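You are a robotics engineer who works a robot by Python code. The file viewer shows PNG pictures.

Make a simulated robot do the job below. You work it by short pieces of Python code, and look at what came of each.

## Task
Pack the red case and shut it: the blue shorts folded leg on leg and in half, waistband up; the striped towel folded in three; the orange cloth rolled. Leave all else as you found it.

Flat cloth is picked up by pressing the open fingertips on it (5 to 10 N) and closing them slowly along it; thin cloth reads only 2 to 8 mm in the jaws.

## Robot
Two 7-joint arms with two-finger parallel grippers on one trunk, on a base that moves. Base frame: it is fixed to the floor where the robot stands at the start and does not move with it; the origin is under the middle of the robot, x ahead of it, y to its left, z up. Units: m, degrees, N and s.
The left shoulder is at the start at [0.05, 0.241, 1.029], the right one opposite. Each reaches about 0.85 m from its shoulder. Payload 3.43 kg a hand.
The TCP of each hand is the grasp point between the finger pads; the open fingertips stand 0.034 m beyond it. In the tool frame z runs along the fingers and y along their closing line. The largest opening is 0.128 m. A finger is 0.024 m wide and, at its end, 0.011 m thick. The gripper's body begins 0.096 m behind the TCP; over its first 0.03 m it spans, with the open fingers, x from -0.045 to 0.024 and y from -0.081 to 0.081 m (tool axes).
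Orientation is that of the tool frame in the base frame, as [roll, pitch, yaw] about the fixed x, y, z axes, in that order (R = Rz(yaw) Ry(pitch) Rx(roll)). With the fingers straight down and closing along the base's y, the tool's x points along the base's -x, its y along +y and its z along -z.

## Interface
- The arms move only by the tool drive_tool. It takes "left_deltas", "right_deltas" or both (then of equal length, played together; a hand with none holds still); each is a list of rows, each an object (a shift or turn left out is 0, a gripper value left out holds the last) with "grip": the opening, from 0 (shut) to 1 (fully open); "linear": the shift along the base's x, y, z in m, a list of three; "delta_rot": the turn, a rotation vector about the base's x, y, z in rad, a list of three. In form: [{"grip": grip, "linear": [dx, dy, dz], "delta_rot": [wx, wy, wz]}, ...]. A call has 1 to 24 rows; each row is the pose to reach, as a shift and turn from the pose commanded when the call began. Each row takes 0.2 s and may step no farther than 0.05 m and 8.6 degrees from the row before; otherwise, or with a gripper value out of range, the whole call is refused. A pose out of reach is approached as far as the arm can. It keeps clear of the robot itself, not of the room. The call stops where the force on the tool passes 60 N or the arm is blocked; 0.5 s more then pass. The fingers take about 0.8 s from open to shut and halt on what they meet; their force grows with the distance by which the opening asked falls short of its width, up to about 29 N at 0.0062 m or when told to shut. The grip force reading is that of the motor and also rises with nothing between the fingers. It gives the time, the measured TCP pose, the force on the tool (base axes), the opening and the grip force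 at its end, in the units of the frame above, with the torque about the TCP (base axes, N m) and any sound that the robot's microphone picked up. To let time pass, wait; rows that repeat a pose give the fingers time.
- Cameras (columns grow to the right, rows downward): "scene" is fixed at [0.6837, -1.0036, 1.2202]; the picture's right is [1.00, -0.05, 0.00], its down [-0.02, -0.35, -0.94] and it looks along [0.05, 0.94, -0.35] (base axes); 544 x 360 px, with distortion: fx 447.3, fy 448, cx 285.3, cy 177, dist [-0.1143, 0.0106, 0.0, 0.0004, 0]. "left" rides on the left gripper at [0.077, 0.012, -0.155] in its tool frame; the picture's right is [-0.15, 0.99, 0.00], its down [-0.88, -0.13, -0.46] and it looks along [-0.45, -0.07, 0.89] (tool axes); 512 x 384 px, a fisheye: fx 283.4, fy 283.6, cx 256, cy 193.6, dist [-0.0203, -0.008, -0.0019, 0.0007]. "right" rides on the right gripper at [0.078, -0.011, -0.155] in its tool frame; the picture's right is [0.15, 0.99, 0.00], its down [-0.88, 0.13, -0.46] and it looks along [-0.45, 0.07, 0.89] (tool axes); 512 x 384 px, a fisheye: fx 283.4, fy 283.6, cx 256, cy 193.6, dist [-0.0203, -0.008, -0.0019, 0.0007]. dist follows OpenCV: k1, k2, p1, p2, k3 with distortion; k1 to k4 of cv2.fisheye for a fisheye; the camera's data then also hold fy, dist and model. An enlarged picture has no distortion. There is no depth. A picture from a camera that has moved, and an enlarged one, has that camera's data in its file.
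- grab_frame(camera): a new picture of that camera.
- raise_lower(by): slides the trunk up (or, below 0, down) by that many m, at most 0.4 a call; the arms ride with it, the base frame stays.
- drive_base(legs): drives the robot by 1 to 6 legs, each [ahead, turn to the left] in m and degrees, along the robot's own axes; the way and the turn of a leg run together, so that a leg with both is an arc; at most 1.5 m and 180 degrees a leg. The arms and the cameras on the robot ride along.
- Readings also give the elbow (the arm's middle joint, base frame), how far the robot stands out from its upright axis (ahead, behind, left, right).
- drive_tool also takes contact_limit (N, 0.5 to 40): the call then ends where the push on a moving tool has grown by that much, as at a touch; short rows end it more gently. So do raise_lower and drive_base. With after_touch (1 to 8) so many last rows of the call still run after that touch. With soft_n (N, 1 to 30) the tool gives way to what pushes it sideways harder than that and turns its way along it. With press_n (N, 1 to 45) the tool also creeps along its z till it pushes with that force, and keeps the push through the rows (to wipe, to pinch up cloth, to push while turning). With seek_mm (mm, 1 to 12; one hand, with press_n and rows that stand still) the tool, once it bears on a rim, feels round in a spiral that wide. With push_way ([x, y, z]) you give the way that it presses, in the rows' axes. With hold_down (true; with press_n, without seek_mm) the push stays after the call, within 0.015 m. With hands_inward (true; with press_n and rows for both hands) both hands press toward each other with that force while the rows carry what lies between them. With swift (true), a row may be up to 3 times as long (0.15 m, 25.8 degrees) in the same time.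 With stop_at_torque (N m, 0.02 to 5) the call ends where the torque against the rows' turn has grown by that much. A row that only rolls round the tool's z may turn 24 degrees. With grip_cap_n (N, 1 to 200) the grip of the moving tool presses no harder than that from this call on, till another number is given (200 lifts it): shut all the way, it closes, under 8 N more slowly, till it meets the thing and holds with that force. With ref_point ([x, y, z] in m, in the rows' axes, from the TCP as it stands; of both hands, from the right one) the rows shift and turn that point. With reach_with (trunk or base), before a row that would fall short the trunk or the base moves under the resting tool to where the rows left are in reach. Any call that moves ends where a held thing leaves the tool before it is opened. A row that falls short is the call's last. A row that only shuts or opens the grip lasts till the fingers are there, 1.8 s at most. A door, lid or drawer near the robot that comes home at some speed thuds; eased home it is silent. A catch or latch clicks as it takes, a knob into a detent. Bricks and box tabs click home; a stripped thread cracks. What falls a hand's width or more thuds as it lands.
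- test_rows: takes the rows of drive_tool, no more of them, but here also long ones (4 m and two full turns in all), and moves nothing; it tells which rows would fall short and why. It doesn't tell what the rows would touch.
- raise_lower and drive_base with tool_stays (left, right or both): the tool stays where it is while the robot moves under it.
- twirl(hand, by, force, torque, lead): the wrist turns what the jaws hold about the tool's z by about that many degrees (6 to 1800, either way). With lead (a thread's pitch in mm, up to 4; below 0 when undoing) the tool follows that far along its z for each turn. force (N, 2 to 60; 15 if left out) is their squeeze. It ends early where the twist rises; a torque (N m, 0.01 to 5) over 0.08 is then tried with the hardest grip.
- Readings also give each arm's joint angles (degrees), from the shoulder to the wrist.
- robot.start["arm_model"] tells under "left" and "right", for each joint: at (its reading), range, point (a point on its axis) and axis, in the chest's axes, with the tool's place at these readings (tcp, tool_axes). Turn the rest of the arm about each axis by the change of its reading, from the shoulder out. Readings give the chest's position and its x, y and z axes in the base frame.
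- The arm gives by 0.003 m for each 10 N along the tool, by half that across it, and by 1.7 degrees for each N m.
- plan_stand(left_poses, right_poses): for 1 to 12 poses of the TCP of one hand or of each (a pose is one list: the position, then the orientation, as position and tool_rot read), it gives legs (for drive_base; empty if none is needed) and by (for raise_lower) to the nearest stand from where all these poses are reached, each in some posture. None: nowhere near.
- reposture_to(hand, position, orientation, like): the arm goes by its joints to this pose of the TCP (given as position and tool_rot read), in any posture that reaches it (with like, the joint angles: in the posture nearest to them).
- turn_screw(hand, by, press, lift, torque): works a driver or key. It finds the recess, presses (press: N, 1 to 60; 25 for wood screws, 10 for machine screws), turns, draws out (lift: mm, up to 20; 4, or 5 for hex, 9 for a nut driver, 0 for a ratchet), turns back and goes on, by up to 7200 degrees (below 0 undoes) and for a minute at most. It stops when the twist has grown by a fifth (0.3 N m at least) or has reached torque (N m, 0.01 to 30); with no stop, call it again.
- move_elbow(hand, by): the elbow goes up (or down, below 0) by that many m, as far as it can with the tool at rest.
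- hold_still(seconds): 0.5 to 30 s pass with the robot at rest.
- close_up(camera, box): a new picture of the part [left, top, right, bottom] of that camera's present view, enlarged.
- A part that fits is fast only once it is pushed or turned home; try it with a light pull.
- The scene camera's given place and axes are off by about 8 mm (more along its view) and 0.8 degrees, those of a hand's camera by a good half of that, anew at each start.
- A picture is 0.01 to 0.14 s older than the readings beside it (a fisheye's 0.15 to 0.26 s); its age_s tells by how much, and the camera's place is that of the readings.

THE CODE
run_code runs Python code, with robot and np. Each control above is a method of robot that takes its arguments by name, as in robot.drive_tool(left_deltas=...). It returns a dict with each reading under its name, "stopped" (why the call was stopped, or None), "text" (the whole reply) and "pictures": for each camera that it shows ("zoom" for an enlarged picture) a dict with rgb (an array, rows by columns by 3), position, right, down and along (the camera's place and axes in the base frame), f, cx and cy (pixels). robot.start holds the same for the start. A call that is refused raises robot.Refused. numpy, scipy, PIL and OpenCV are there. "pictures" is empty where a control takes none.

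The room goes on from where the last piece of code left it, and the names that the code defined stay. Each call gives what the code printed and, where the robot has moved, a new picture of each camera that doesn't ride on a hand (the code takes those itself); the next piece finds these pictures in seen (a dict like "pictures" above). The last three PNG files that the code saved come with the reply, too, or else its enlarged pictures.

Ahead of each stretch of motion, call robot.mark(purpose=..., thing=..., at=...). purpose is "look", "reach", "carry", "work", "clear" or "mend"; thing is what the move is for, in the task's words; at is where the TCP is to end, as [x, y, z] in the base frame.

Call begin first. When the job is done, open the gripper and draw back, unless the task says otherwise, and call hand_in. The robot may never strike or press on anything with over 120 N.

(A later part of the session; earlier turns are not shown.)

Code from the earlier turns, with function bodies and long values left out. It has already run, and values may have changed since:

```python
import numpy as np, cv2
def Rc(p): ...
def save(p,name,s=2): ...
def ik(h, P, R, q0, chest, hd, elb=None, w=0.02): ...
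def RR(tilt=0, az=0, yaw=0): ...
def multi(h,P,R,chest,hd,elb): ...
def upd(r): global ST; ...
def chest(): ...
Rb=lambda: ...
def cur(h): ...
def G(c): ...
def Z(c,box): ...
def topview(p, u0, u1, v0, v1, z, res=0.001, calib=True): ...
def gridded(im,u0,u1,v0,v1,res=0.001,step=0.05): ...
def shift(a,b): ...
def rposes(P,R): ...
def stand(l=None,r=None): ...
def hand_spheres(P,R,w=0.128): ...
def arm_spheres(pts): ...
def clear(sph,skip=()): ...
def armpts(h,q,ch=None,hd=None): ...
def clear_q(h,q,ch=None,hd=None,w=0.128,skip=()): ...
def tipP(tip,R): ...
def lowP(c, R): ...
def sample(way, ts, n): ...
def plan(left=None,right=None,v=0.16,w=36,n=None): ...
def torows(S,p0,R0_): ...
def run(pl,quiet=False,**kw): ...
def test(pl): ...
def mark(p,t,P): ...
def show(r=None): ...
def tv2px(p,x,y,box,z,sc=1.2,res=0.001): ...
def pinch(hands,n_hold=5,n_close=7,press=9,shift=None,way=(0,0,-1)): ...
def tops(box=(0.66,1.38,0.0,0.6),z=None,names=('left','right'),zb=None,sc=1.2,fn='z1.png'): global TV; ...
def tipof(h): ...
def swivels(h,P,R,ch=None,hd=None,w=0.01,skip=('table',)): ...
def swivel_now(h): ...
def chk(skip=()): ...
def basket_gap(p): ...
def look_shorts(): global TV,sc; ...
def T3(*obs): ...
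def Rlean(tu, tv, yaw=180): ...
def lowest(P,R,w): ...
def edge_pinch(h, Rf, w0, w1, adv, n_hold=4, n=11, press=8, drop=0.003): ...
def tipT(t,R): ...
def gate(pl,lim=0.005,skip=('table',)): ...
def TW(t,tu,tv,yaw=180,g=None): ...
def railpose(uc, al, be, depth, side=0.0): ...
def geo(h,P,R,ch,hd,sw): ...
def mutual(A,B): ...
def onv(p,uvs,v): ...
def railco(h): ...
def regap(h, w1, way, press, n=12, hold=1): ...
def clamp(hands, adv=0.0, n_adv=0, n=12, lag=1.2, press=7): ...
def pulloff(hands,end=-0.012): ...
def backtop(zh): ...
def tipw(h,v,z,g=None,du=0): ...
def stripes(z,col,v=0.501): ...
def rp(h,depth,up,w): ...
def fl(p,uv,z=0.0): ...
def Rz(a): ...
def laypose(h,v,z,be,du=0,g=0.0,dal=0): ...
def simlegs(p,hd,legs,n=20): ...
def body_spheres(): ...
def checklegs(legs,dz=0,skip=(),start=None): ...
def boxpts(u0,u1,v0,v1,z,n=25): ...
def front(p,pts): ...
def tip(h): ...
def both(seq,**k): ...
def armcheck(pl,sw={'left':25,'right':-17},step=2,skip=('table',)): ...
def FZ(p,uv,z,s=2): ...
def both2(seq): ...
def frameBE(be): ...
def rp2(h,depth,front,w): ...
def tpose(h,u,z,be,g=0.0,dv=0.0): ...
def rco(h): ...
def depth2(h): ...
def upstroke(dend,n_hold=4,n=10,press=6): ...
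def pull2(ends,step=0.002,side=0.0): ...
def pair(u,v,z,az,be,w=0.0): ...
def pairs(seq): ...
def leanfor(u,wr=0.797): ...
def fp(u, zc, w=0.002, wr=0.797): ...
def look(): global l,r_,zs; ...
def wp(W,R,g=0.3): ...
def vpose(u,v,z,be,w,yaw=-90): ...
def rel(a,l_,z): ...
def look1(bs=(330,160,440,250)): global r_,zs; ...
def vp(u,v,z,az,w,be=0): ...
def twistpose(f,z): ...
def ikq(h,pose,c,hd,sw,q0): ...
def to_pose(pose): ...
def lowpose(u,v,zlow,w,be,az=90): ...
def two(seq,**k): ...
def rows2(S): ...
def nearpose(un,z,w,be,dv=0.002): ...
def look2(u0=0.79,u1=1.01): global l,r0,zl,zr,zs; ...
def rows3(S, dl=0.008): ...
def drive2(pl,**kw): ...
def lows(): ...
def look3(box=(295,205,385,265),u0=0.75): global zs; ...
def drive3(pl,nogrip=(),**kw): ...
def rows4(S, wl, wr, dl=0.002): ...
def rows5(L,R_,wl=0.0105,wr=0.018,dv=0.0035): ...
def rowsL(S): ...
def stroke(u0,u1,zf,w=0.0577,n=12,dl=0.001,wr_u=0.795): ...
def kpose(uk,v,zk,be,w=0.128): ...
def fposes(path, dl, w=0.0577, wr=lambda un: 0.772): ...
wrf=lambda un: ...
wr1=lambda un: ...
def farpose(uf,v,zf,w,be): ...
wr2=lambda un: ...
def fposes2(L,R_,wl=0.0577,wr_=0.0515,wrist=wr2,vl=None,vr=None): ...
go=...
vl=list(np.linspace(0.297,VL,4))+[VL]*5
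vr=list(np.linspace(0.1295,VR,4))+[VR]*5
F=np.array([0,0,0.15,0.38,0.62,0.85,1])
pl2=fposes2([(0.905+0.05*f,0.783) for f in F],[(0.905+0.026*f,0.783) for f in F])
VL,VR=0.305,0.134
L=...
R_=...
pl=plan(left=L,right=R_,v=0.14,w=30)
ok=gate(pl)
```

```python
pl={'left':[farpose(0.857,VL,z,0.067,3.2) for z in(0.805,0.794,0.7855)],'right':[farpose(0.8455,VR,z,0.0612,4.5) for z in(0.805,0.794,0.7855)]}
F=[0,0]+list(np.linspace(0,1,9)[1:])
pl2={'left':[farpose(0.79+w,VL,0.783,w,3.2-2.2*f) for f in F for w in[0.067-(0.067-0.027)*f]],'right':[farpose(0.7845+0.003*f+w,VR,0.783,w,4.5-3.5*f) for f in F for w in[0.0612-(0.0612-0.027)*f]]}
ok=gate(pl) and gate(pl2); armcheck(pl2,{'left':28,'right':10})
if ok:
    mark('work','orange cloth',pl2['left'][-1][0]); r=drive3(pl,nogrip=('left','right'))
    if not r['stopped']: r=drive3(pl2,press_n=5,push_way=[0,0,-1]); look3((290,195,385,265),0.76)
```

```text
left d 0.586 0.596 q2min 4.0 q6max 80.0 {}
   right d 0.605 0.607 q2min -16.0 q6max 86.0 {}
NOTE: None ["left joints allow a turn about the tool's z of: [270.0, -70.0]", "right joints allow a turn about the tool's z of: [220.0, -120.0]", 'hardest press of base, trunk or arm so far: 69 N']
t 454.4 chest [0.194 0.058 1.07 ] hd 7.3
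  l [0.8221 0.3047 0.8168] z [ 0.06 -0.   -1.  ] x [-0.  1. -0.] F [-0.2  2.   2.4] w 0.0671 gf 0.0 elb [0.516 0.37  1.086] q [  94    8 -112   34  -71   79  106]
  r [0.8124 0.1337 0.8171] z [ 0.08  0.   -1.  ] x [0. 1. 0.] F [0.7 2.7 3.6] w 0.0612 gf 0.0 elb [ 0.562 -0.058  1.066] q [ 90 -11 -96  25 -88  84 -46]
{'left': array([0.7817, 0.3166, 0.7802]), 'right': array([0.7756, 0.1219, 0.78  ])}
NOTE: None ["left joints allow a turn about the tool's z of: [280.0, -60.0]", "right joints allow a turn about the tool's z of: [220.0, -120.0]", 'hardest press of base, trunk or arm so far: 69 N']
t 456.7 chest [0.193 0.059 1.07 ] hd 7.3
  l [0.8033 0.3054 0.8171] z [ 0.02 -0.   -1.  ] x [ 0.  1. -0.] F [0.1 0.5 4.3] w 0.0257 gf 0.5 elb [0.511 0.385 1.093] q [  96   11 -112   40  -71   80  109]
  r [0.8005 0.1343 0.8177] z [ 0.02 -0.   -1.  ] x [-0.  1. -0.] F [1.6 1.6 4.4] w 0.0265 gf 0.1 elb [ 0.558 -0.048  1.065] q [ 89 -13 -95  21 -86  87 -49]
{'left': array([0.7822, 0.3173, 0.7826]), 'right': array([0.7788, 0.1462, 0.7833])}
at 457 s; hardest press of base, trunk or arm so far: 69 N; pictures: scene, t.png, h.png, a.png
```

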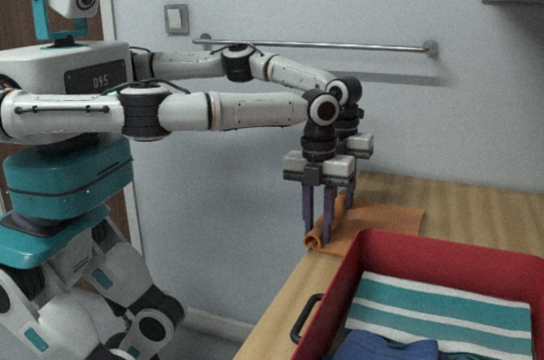

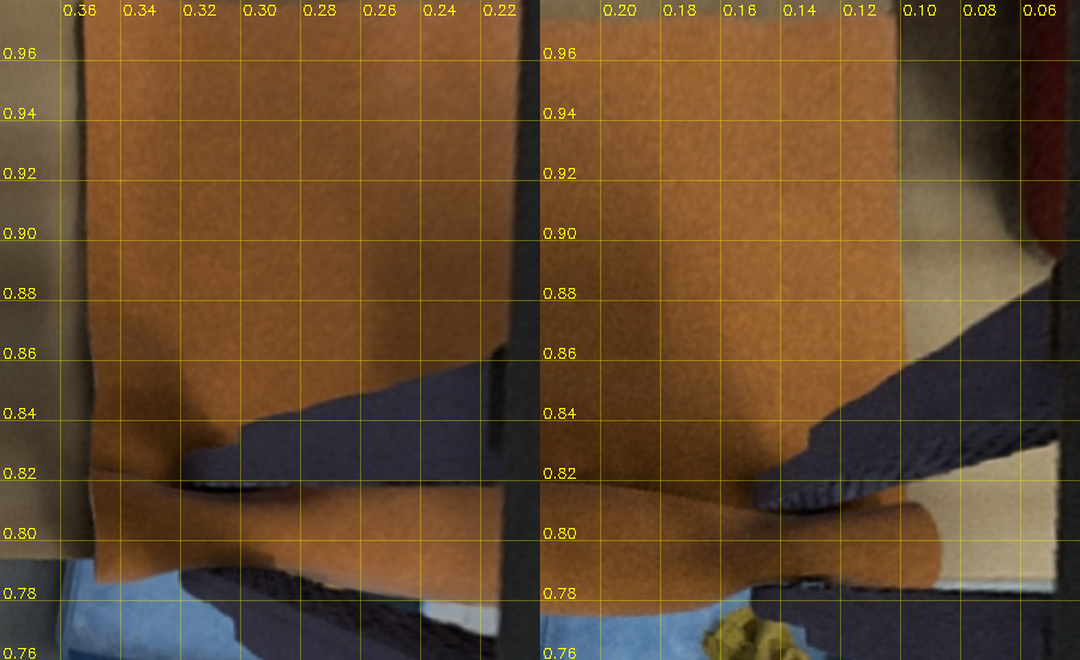

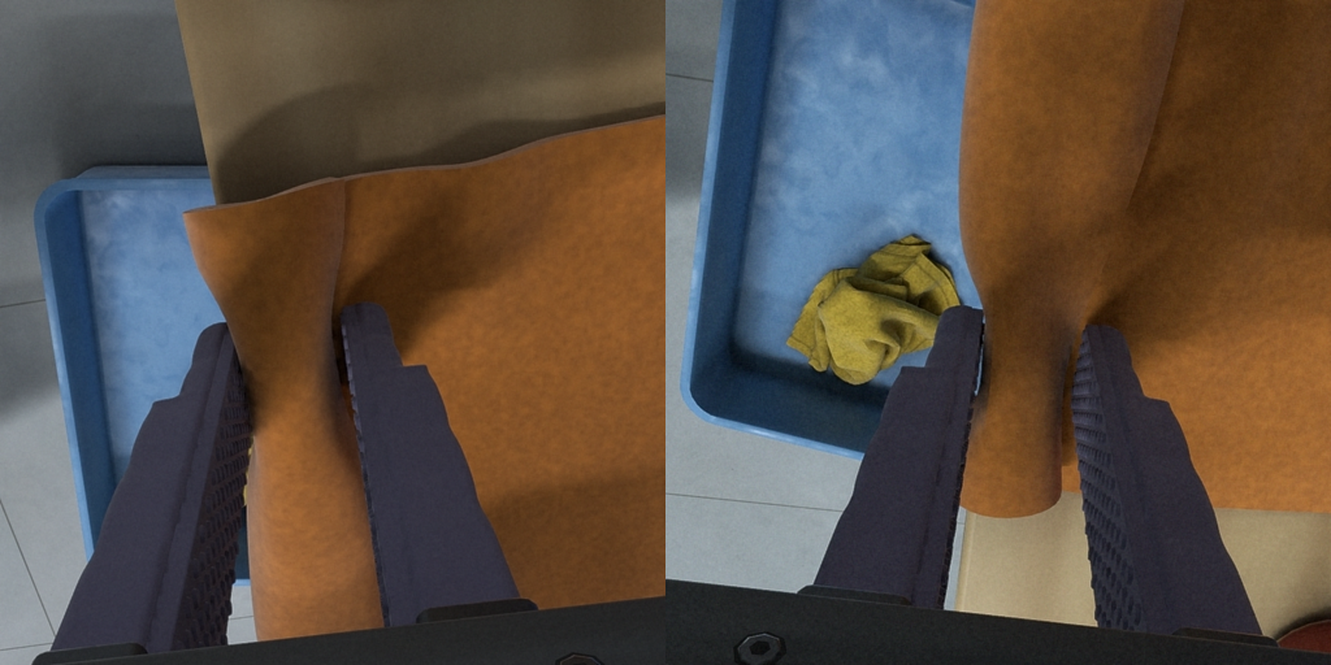

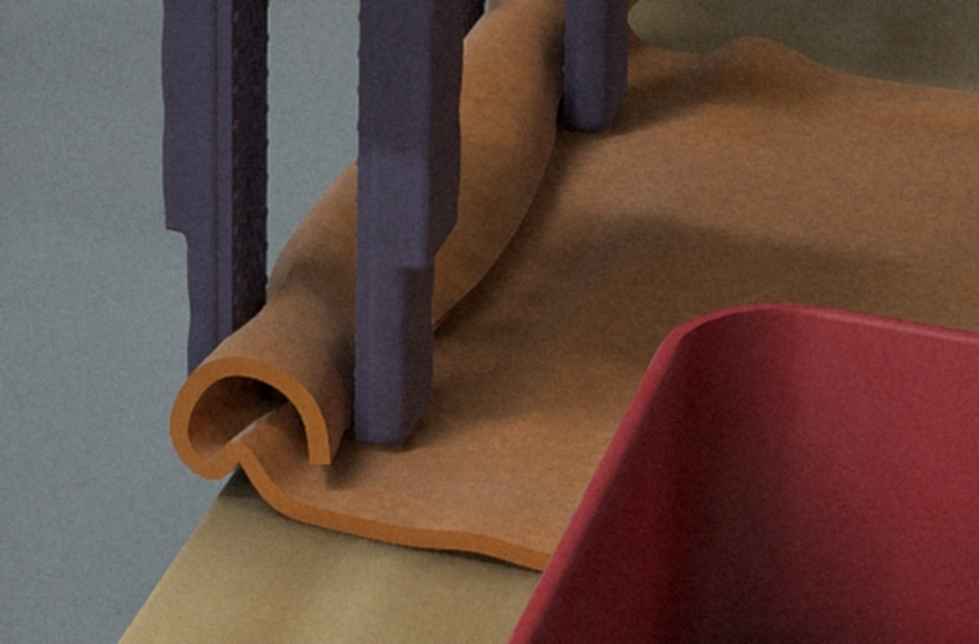

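```python
path=[(0.0,0.786),(0.001,0.7885),(0.003,0.792),(0.007,0.796),(0.013,0.7995),(0.02,0.802),(0.028,0.803),(0.036,0.8025),(0.044,0.8015),(0.05,0.801)]
W=[0.026,0.031,0.038,0.046,0.053,0.058,0.058,0.058,0.058,0.058]
wr3=lambda un:np.interp(un,[0.785,0.80,0.86,0.96],[0.795,0.792,0.78,0.783])
pl=fposes2([(0.7905+a,z) for a,z in path],[(0.7875+a,z) for a,z in path],wl=W,wr_=W,wrist=wr3); ok=gate(pl); armcheck(pl,{'left':28,'right':10})
if ok:
    mark('work','orange cloth',pl['left'][-1][0]); r=drive3(pl); look3((295,190,400,265),0.78)
```

```text
left d 0.571 0.582 q2min 9.0 q6max 78.0 {'rail': (0.051, 'upper', 9)}
   right d 0.597 0.605 q2min -15.0 q6max 86.0 {}
NOTE: None ["left joints allow a turn about the tool's z of: [280.0, -60.0]", "right joints allow a turn about the tool's z of: [210.0, -130.0]", 'hardest press of base, trunk or arm so far: 69 N']
t 459.2 chest [0.194 0.059 1.07 ] hd 7.3
  l [0.8567 0.3048 0.844 ] z [ 0.31  0.01 -0.95] x [-0.    1.    0.01] F [-1.2  2.3  1.3] w 0.0577 gf 0.1 elb [0.504 0.404 1.11 ] q [  99   15 -112   49  -78   65  116]
  r [0.8549 0.1343 0.8432] z [ 0.3   0.   -0.95] x [-0.  1. -0.] F [0.2 1.5 3. ] w 0.0585 gf 0.2 elb [ 0.568 -0.074  1.081] q [ 93  -8 -99  33 -94  76 -40]
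{'left': array([0.8311, 0.293 , 0.8   ]), 'right': array([0.8285, 0.1223, 0.7994])}
at 459 s; hardest press of base, trunk or arm so far: 69 N; pictures: scene, t.png, h.png, a.png
```

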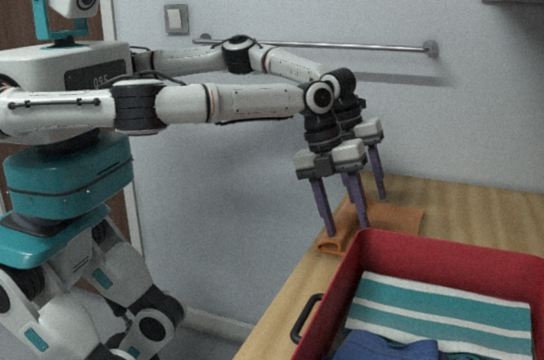

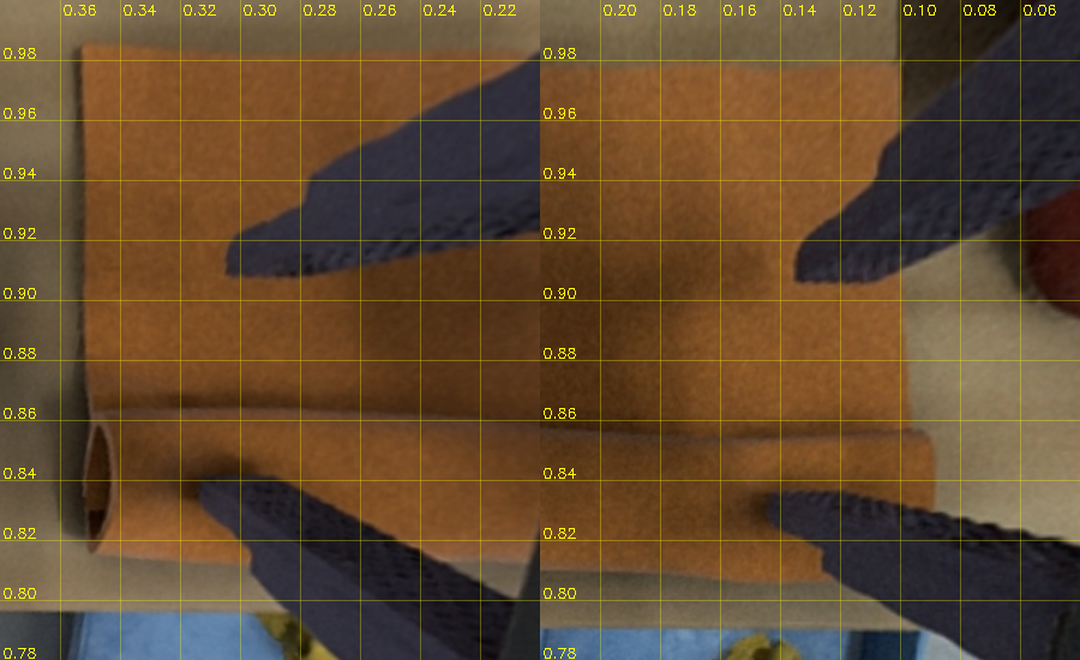

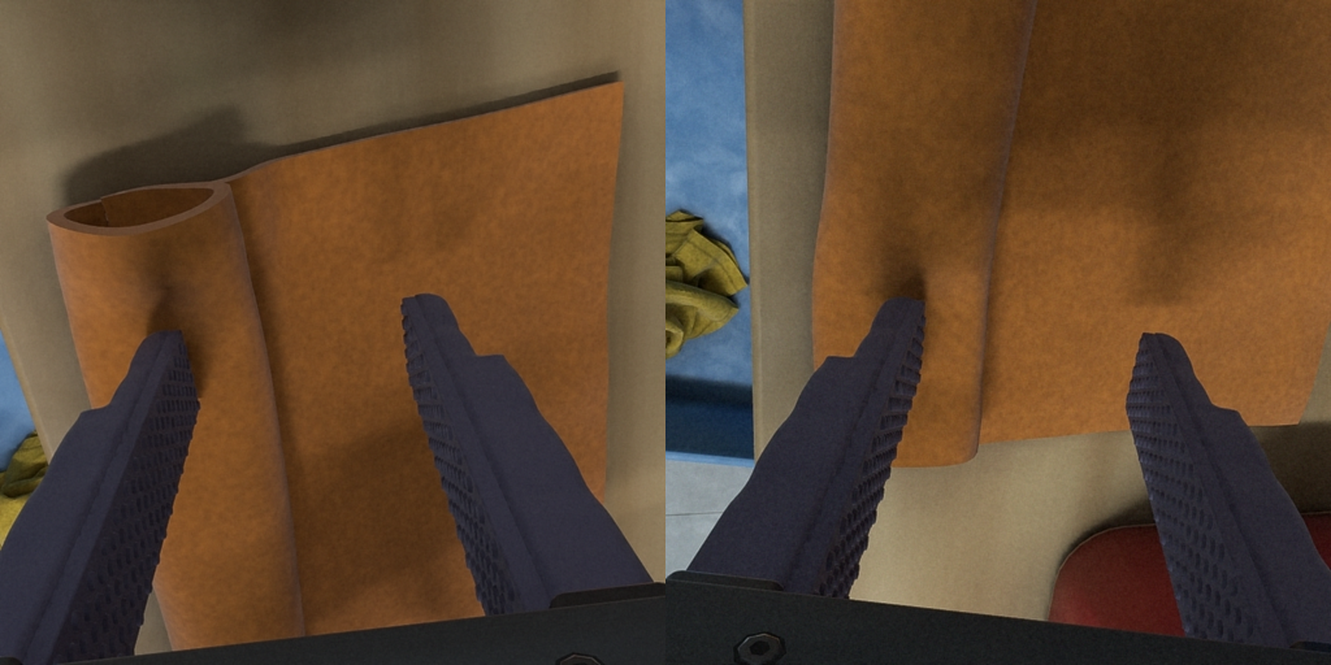

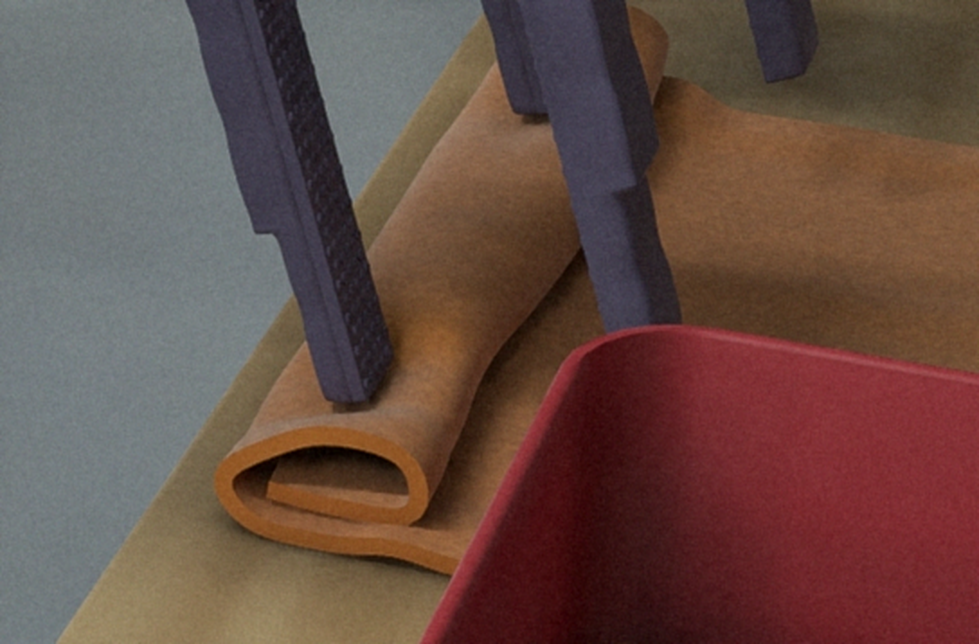

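```python
VL,VR=0.305,0.138
wr4=lambda un:np.interp(un,[0.80,0.86,0.92,1.02],[0.775,0.775,0.778,0.783])
def ret(u1,z1,u0,ztop,m=0.011):
    # from the top of the roll to the table behind it
    return [(u1+0.001,z1+0.009),(u1-0.005,ztop+0.005),(u1*0.6+(u0-m)*0.4,ztop+0.009),(u1*0.2+(u0-m)*0.8,ztop+0.005),(u0-m,ztop-0.008),(u0-m,0.791),(u0-m*0.6,0.783),(u0-0.002,0.7815)]
def stepback(uL,uR,z1,u0L,u0R,ztop):
    a=ret(uR,z1,u0R,ztop); b=ret(uL,z1,u0L,ztop); k=len(a)-1
    return [(uL,z1)]*k+b, a+[a[-1]]*k
L=[(0.8405+0.008*i,0.8005) for i in(1,2,3)]; R_=[(0.8375+0.008*i,0.8005) for i in(1,2,3)]
l2,r2=stepback(L[-1][0],R_[-1][0],0.8005,0.823,0.819,0.814)
vr=[0.135,0.136,0.137]+[VR]*len(r2)
pl=fposes2(L+l2,R_+r2,wl=0.0577,wr_=0.0577,wrist=wr4,vr=vr); ok=gate(pl); armcheck(pl,{'left':25,'right':10}); print(len(pl['left']))
if ok:
    mark('work','orange cloth',pl['left'][-1][0]); r=drive3(pl,nogrip=('left','right')); look3((300,190,405,265),0.79)
```

```text
left d 0.562 0.563 q2min 14.0 q6max 68.0 {'rail': (0.038, 'upper', 0)}
   right d 0.589 0.591 q2min -10.0 q6max 79.0 {}
18
NOTE: None ["left joints allow a turn about the tool's z of: [290.0, -50.0]", "right joints allow a turn about the tool's z of: [210.0, -130.0]", 'hardest press of base, trunk or arm so far: 69 N']
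t 463.1 chest [0.194 0.058 1.07 ] hd 7.3
  l [0.8399 0.3052 0.8238] z [ 0.27 -0.   -0.96] x [-0.  1. -0.] F [-2.5  2.1  1.7] w 0.0577 gf 0.0 elb [0.501 0.415 1.104] q [  98   17 -113   53  -79   64  118]
  r [0.8362 0.1375 0.8238] z [ 0.26  0.   -0.97] x [-0.  1.  0.] F [0.3 1.5 2.7] w 0.0585 gf 0.2 elb [ 0.571 -0.082  1.074] q [ 91  -6 -99  38 -93  76 -37]
{'left': array([0.8126, 0.317 , 0.7808]), 'right': array([0.808 , 0.1256, 0.7811])}
at 463 s; hardest press of base, trunk or arm so far: 69 N; pictures: scene, t.png, h.png, a.png
```

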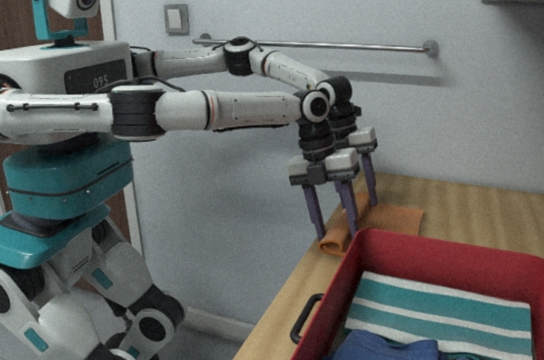

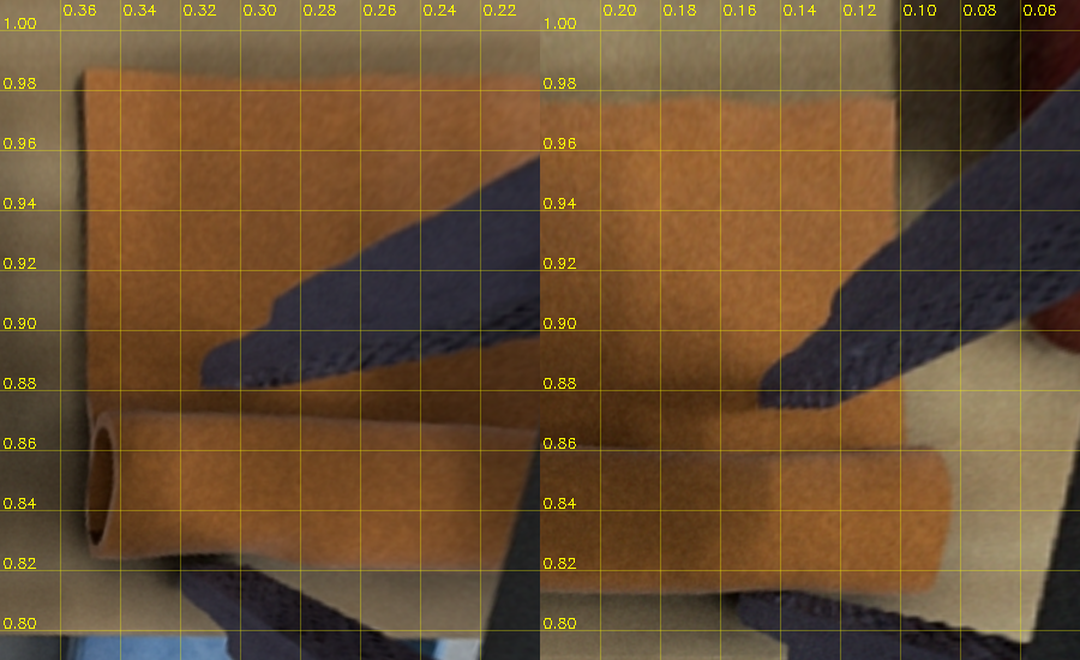

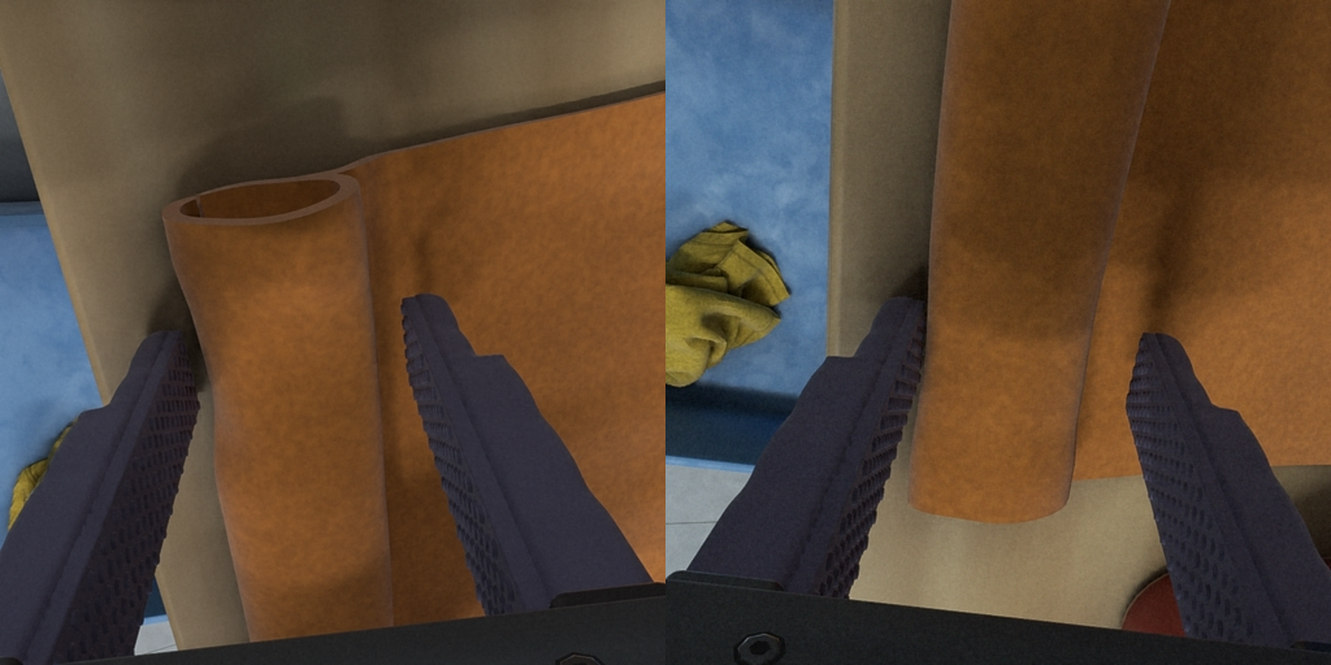

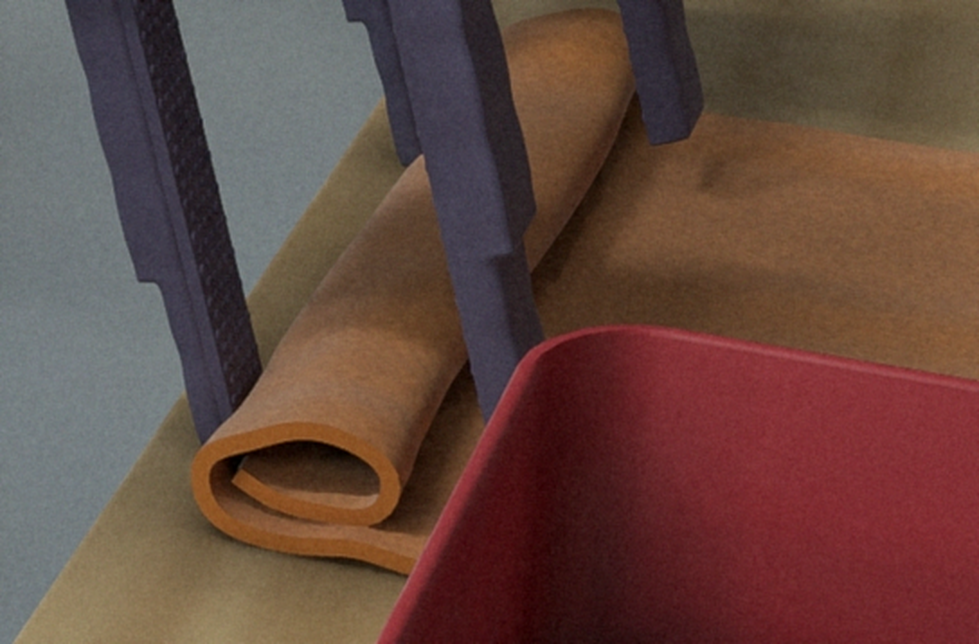

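```python
def upstroke(u0,zt0,zt1,length=0.072):
    A=[(0.003,0.7845),(0.008,0.789),(0.014,0.7935),(0.022,0.7935+(zt0-0.7935)*0.6),(0.031,0.7935+(zt0-0.7935)*0.9)]
    n=int(round((length-0.031)/0.009)); A+=[(0.031+(length-0.031)*i/n,zt0+(zt1-zt0)*(i-1)/max(n-1,1)) for i in range(1,n+1)]
    return [(u0+a,z) for a,z in A]
pl=fposes2(upstroke(0.821,0.8005,0.804),upstroke(0.816,0.8005,0.804),wl=0.0577,wr_=0.0577,wrist=wr4); ok=gate(pl); armcheck(pl,{'left':25,'right':10})
if ok:
    mark('work','orange cloth',pl['left'][-1][0]); r=drive3(pl,nogrip=('left','right')); look3((320,180,430,260),0.81)
```

```text
left d 0.562 0.564 q2min 13.0 q6max 64.0 {'rail': (0.038, 'upper', 0)}
   right d 0.59 0.592 q2min -10.0 q6max 76.0 {}
NOTE: None ["left joints allow a turn about the tool's z of: [290.0, -50.0]", "right joints allow a turn about the tool's z of: [210.0, -140.0]", 'hardest press of base, trunk or arm so far: 69 N']
t 465.5 chest [0.194 0.059 1.07 ] hd 7.3
  l [0.9    0.305  0.8529] z [ 0.52 -0.   -0.85] x [0. 1. 0.] F [-1.6  3.6  1.2] w 0.0577 gf 0.1 elb [0.501 0.413 1.107] q [  98   17 -113   53  -87   51  122]
  r [0.8955 0.1381 0.8523] z [ 0.51 -0.   -0.86] x [0. 1. 0.] F [0.9 1.1 3.4] w 0.0585 gf 0.1 elb [ 0.57  -0.078  1.082] q [  93   -7 -104   37 -102   66  -33]
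{'left': array([0.8855, 0.293 , 0.8041]), 'right': array([0.8796, 0.1261, 0.8036])}
at 466 s; hardest press of base, trunk or arm so far: 69 N; pictures: scene, t.png, h.png, a.png
```

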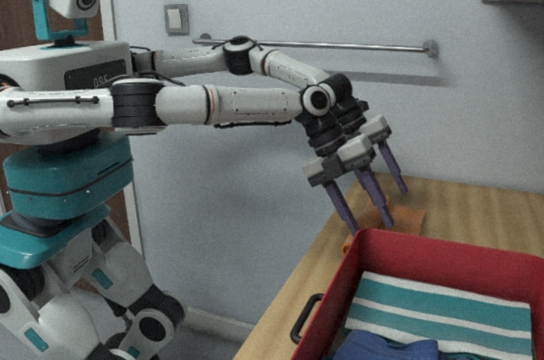

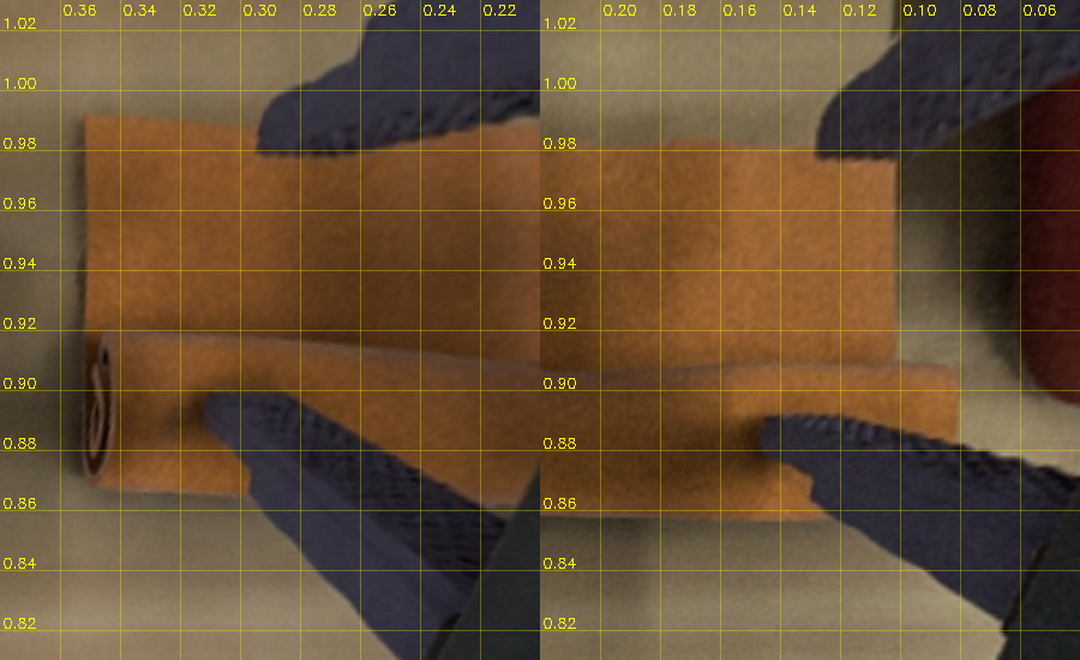

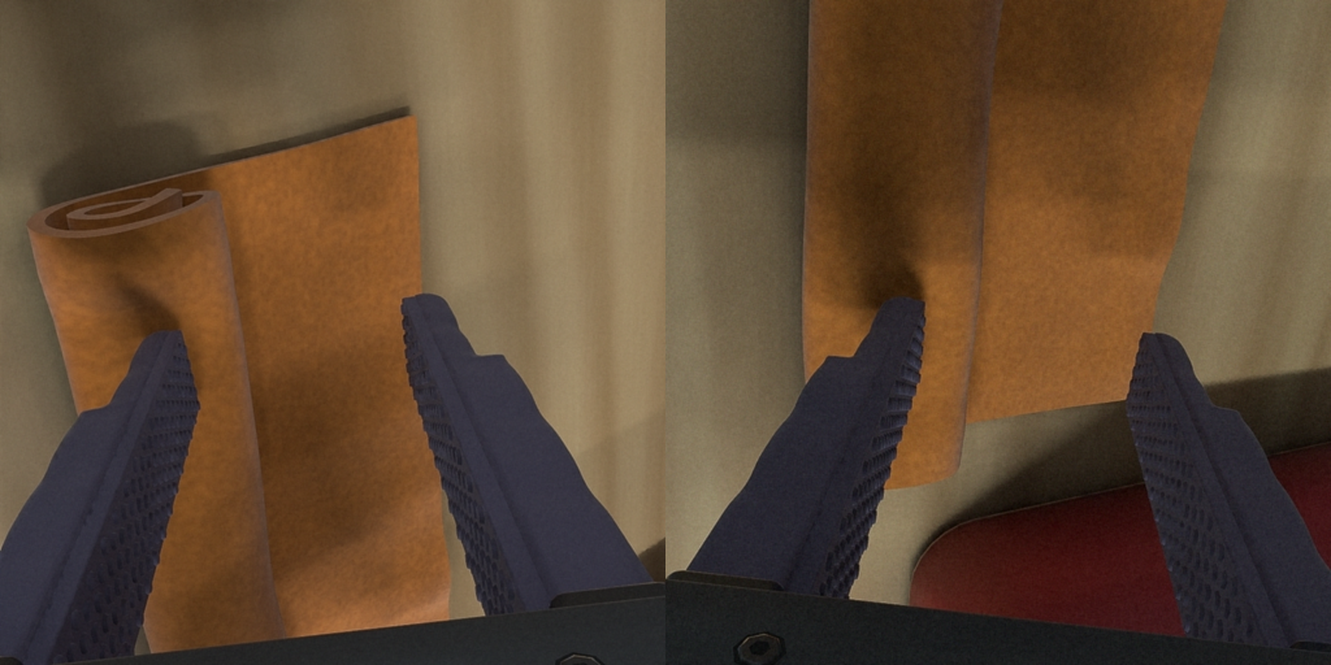

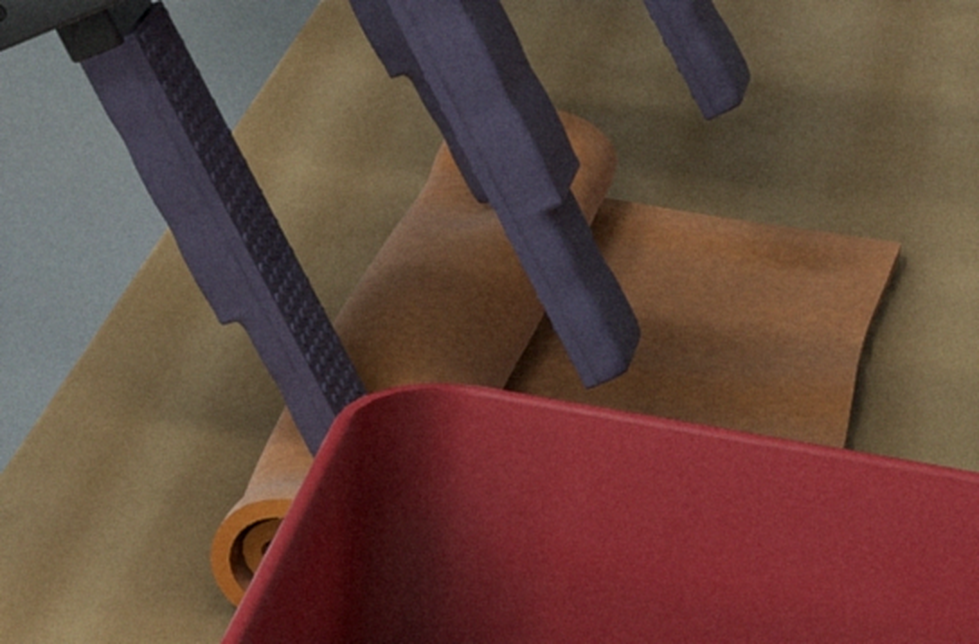

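```python
l2,r2=stepback(0.893,0.888,0.804,0.866,0.859,0.818)
pl=fposes2(l2,r2,wl=0.0577,wr_=0.0577,wrist=wr4); ok=gate(pl); armcheck(pl,{'left':25,'right':10})
if ok:
    mark('work','orange cloth',pl['left'][-1][0]); r=drive3(pl,nogrip=('left','right')); look3((320,180,430,260),0.81)
```

```text
left d 0.562 0.564 q2min 13.0 q6max 59.0 {'rail': (0.038, 'upper', 10)}
   right d 0.59 0.592 q2min -10.0 q6max 73.0 {}
NOTE: None ["left joints allow a turn about the tool's z of: [290.0, -50.0]", "right joints allow a turn about the tool's z of: [210.0, -130.0]", 'hardest press of base, trunk or arm so far: 69 N']
t 469.0 chest [0.194 0.058 1.071] hd 7.3
  l [0.8758 0.305  0.8294] z [ 0.43 -0.   -0.9 ] x [0. 1. 0.] F [-2.   3.2  1.8] w 0.0577 gf 0.2 elb [0.502 0.413 1.104] q [  98   16 -115   53  -83   55  120]
  r [0.8692 0.1378 0.8284] z [ 0.4  -0.   -0.91] x [ 0.  1. -0.] F [2.2 1.2 2.2] w 0.0585 gf 0.0 elb [ 0.57  -0.082  1.075] q [  91   -6 -102   38  -99   69  -34]
{'left': array([0.856 , 0.2932, 0.7825]), 'right': array([0.8479, 0.1258, 0.7819])}
at 469 s; hardest press of base, trunk or arm so far: 69 N; pictures: scene, t.png, h.png, a.png
```

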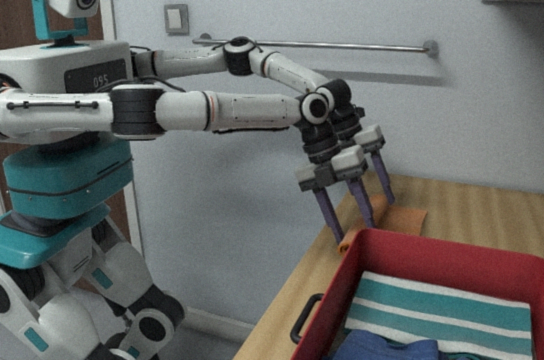

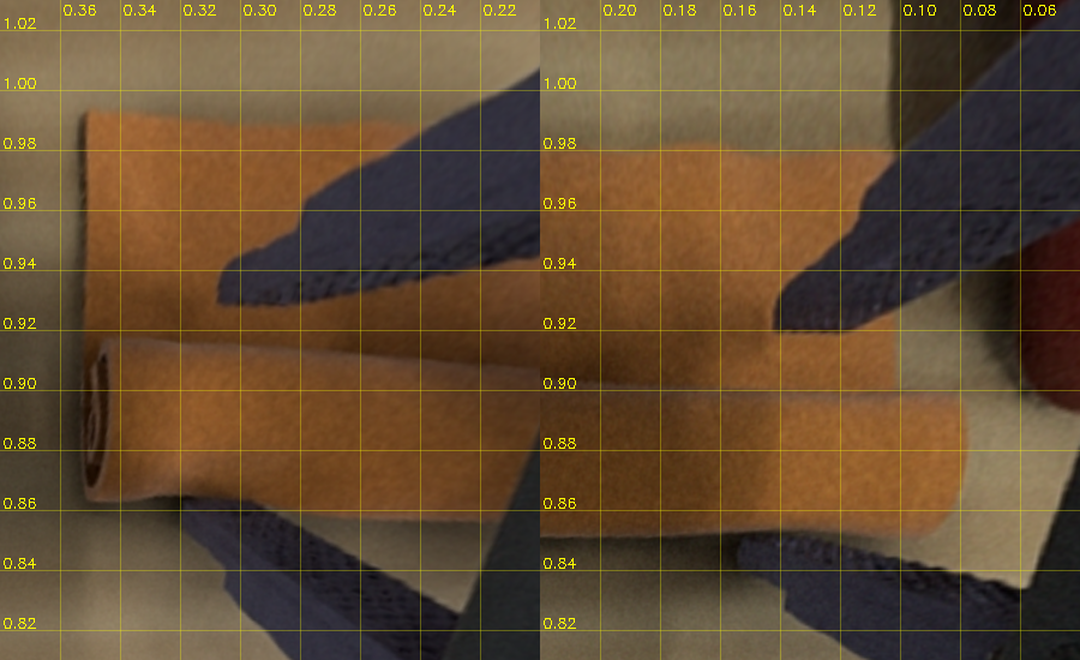

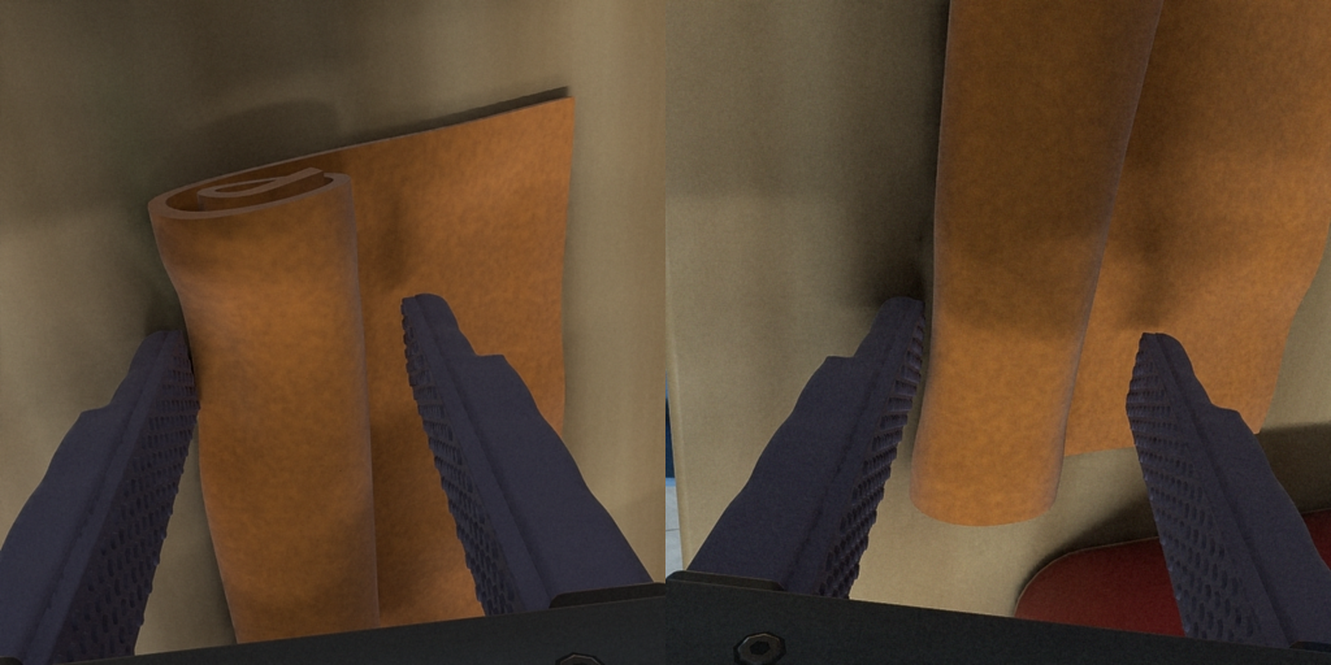

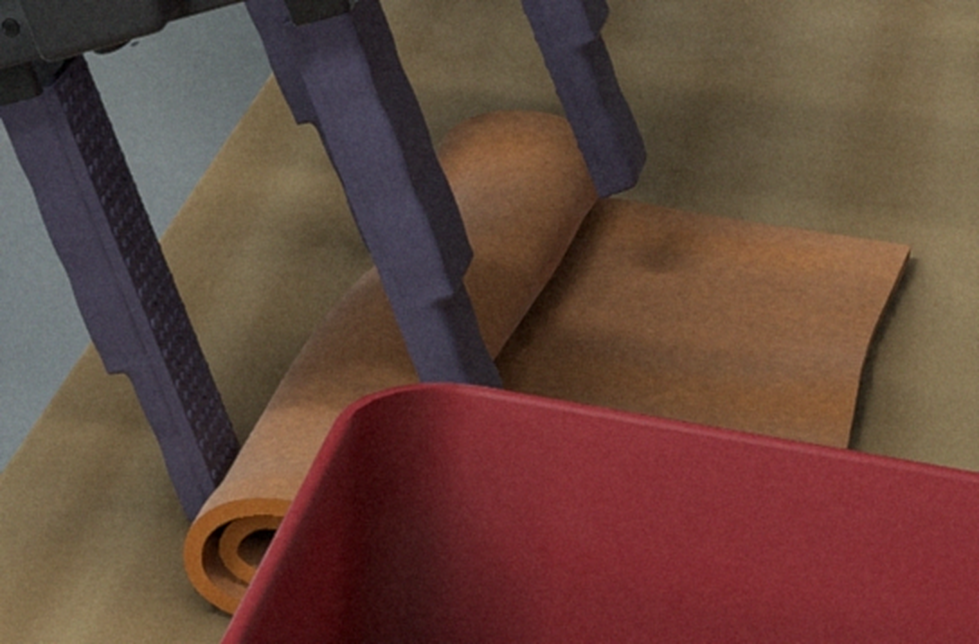

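```python
pl=fposes2(upstroke(0.863,0.806,0.8095,0.075),upstroke(0.856,0.806,0.8095,0.077),wl=0.0577,wr_=0.0577,wrist=wr4); ok=gate(pl); armcheck(pl,{'left':25,'right':10})
if ok:
    mark('work','orange cloth',pl['left'][-1][0]); r=drive3(pl,nogrip=('left','right')); look3((335,175,445,255),0.84)
    ze=Z('left',[150,90,260,170]); save(ze,'h.png',2)
```

```text
left d 0.563 0.567 q2min 13.0 q6max 54.0 {'rail': (0.04, 'upper', 0)}
   right d 0.591 0.594 q2min -11.0 q6max 69.0 {}
NOTE: None ["left joints allow a turn about the tool's z of: [300.0, -40.0]", "right joints allow a turn about the tool's z of: [200.0, -140.0]", 'hardest press of base, trunk or arm so far: 69 N']
t 471.6 chest [0.194 0.059 1.071] hd 7.3
  l [0.9361 0.3046 0.8595] z [ 0.67  0.01 -0.75] x [-0.  1.  0.] F [-2.   3.7 -0.1] w 0.0577 gf 0.1 elb [0.504 0.406 1.103] q [  98   15 -117   51  -94   40  129]
  r [0.933  0.1382 0.8601] z [ 0.65  0.   -0.76] x [0. 1. 0.] F [1.6 1.5 3.2] w 0.0585 gf 0.1 elb [ 0.568 -0.073  1.077] q [  92   -8 -108   35 -109   58  -28]
{'left': array([0.9306, 0.2927, 0.8089]), 'right': array([0.9262, 0.1264, 0.8093])}
at 472 s; hardest press of base, trunk or arm so far: 69 N; pictures: scene, t.png, a.png, h.png
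```

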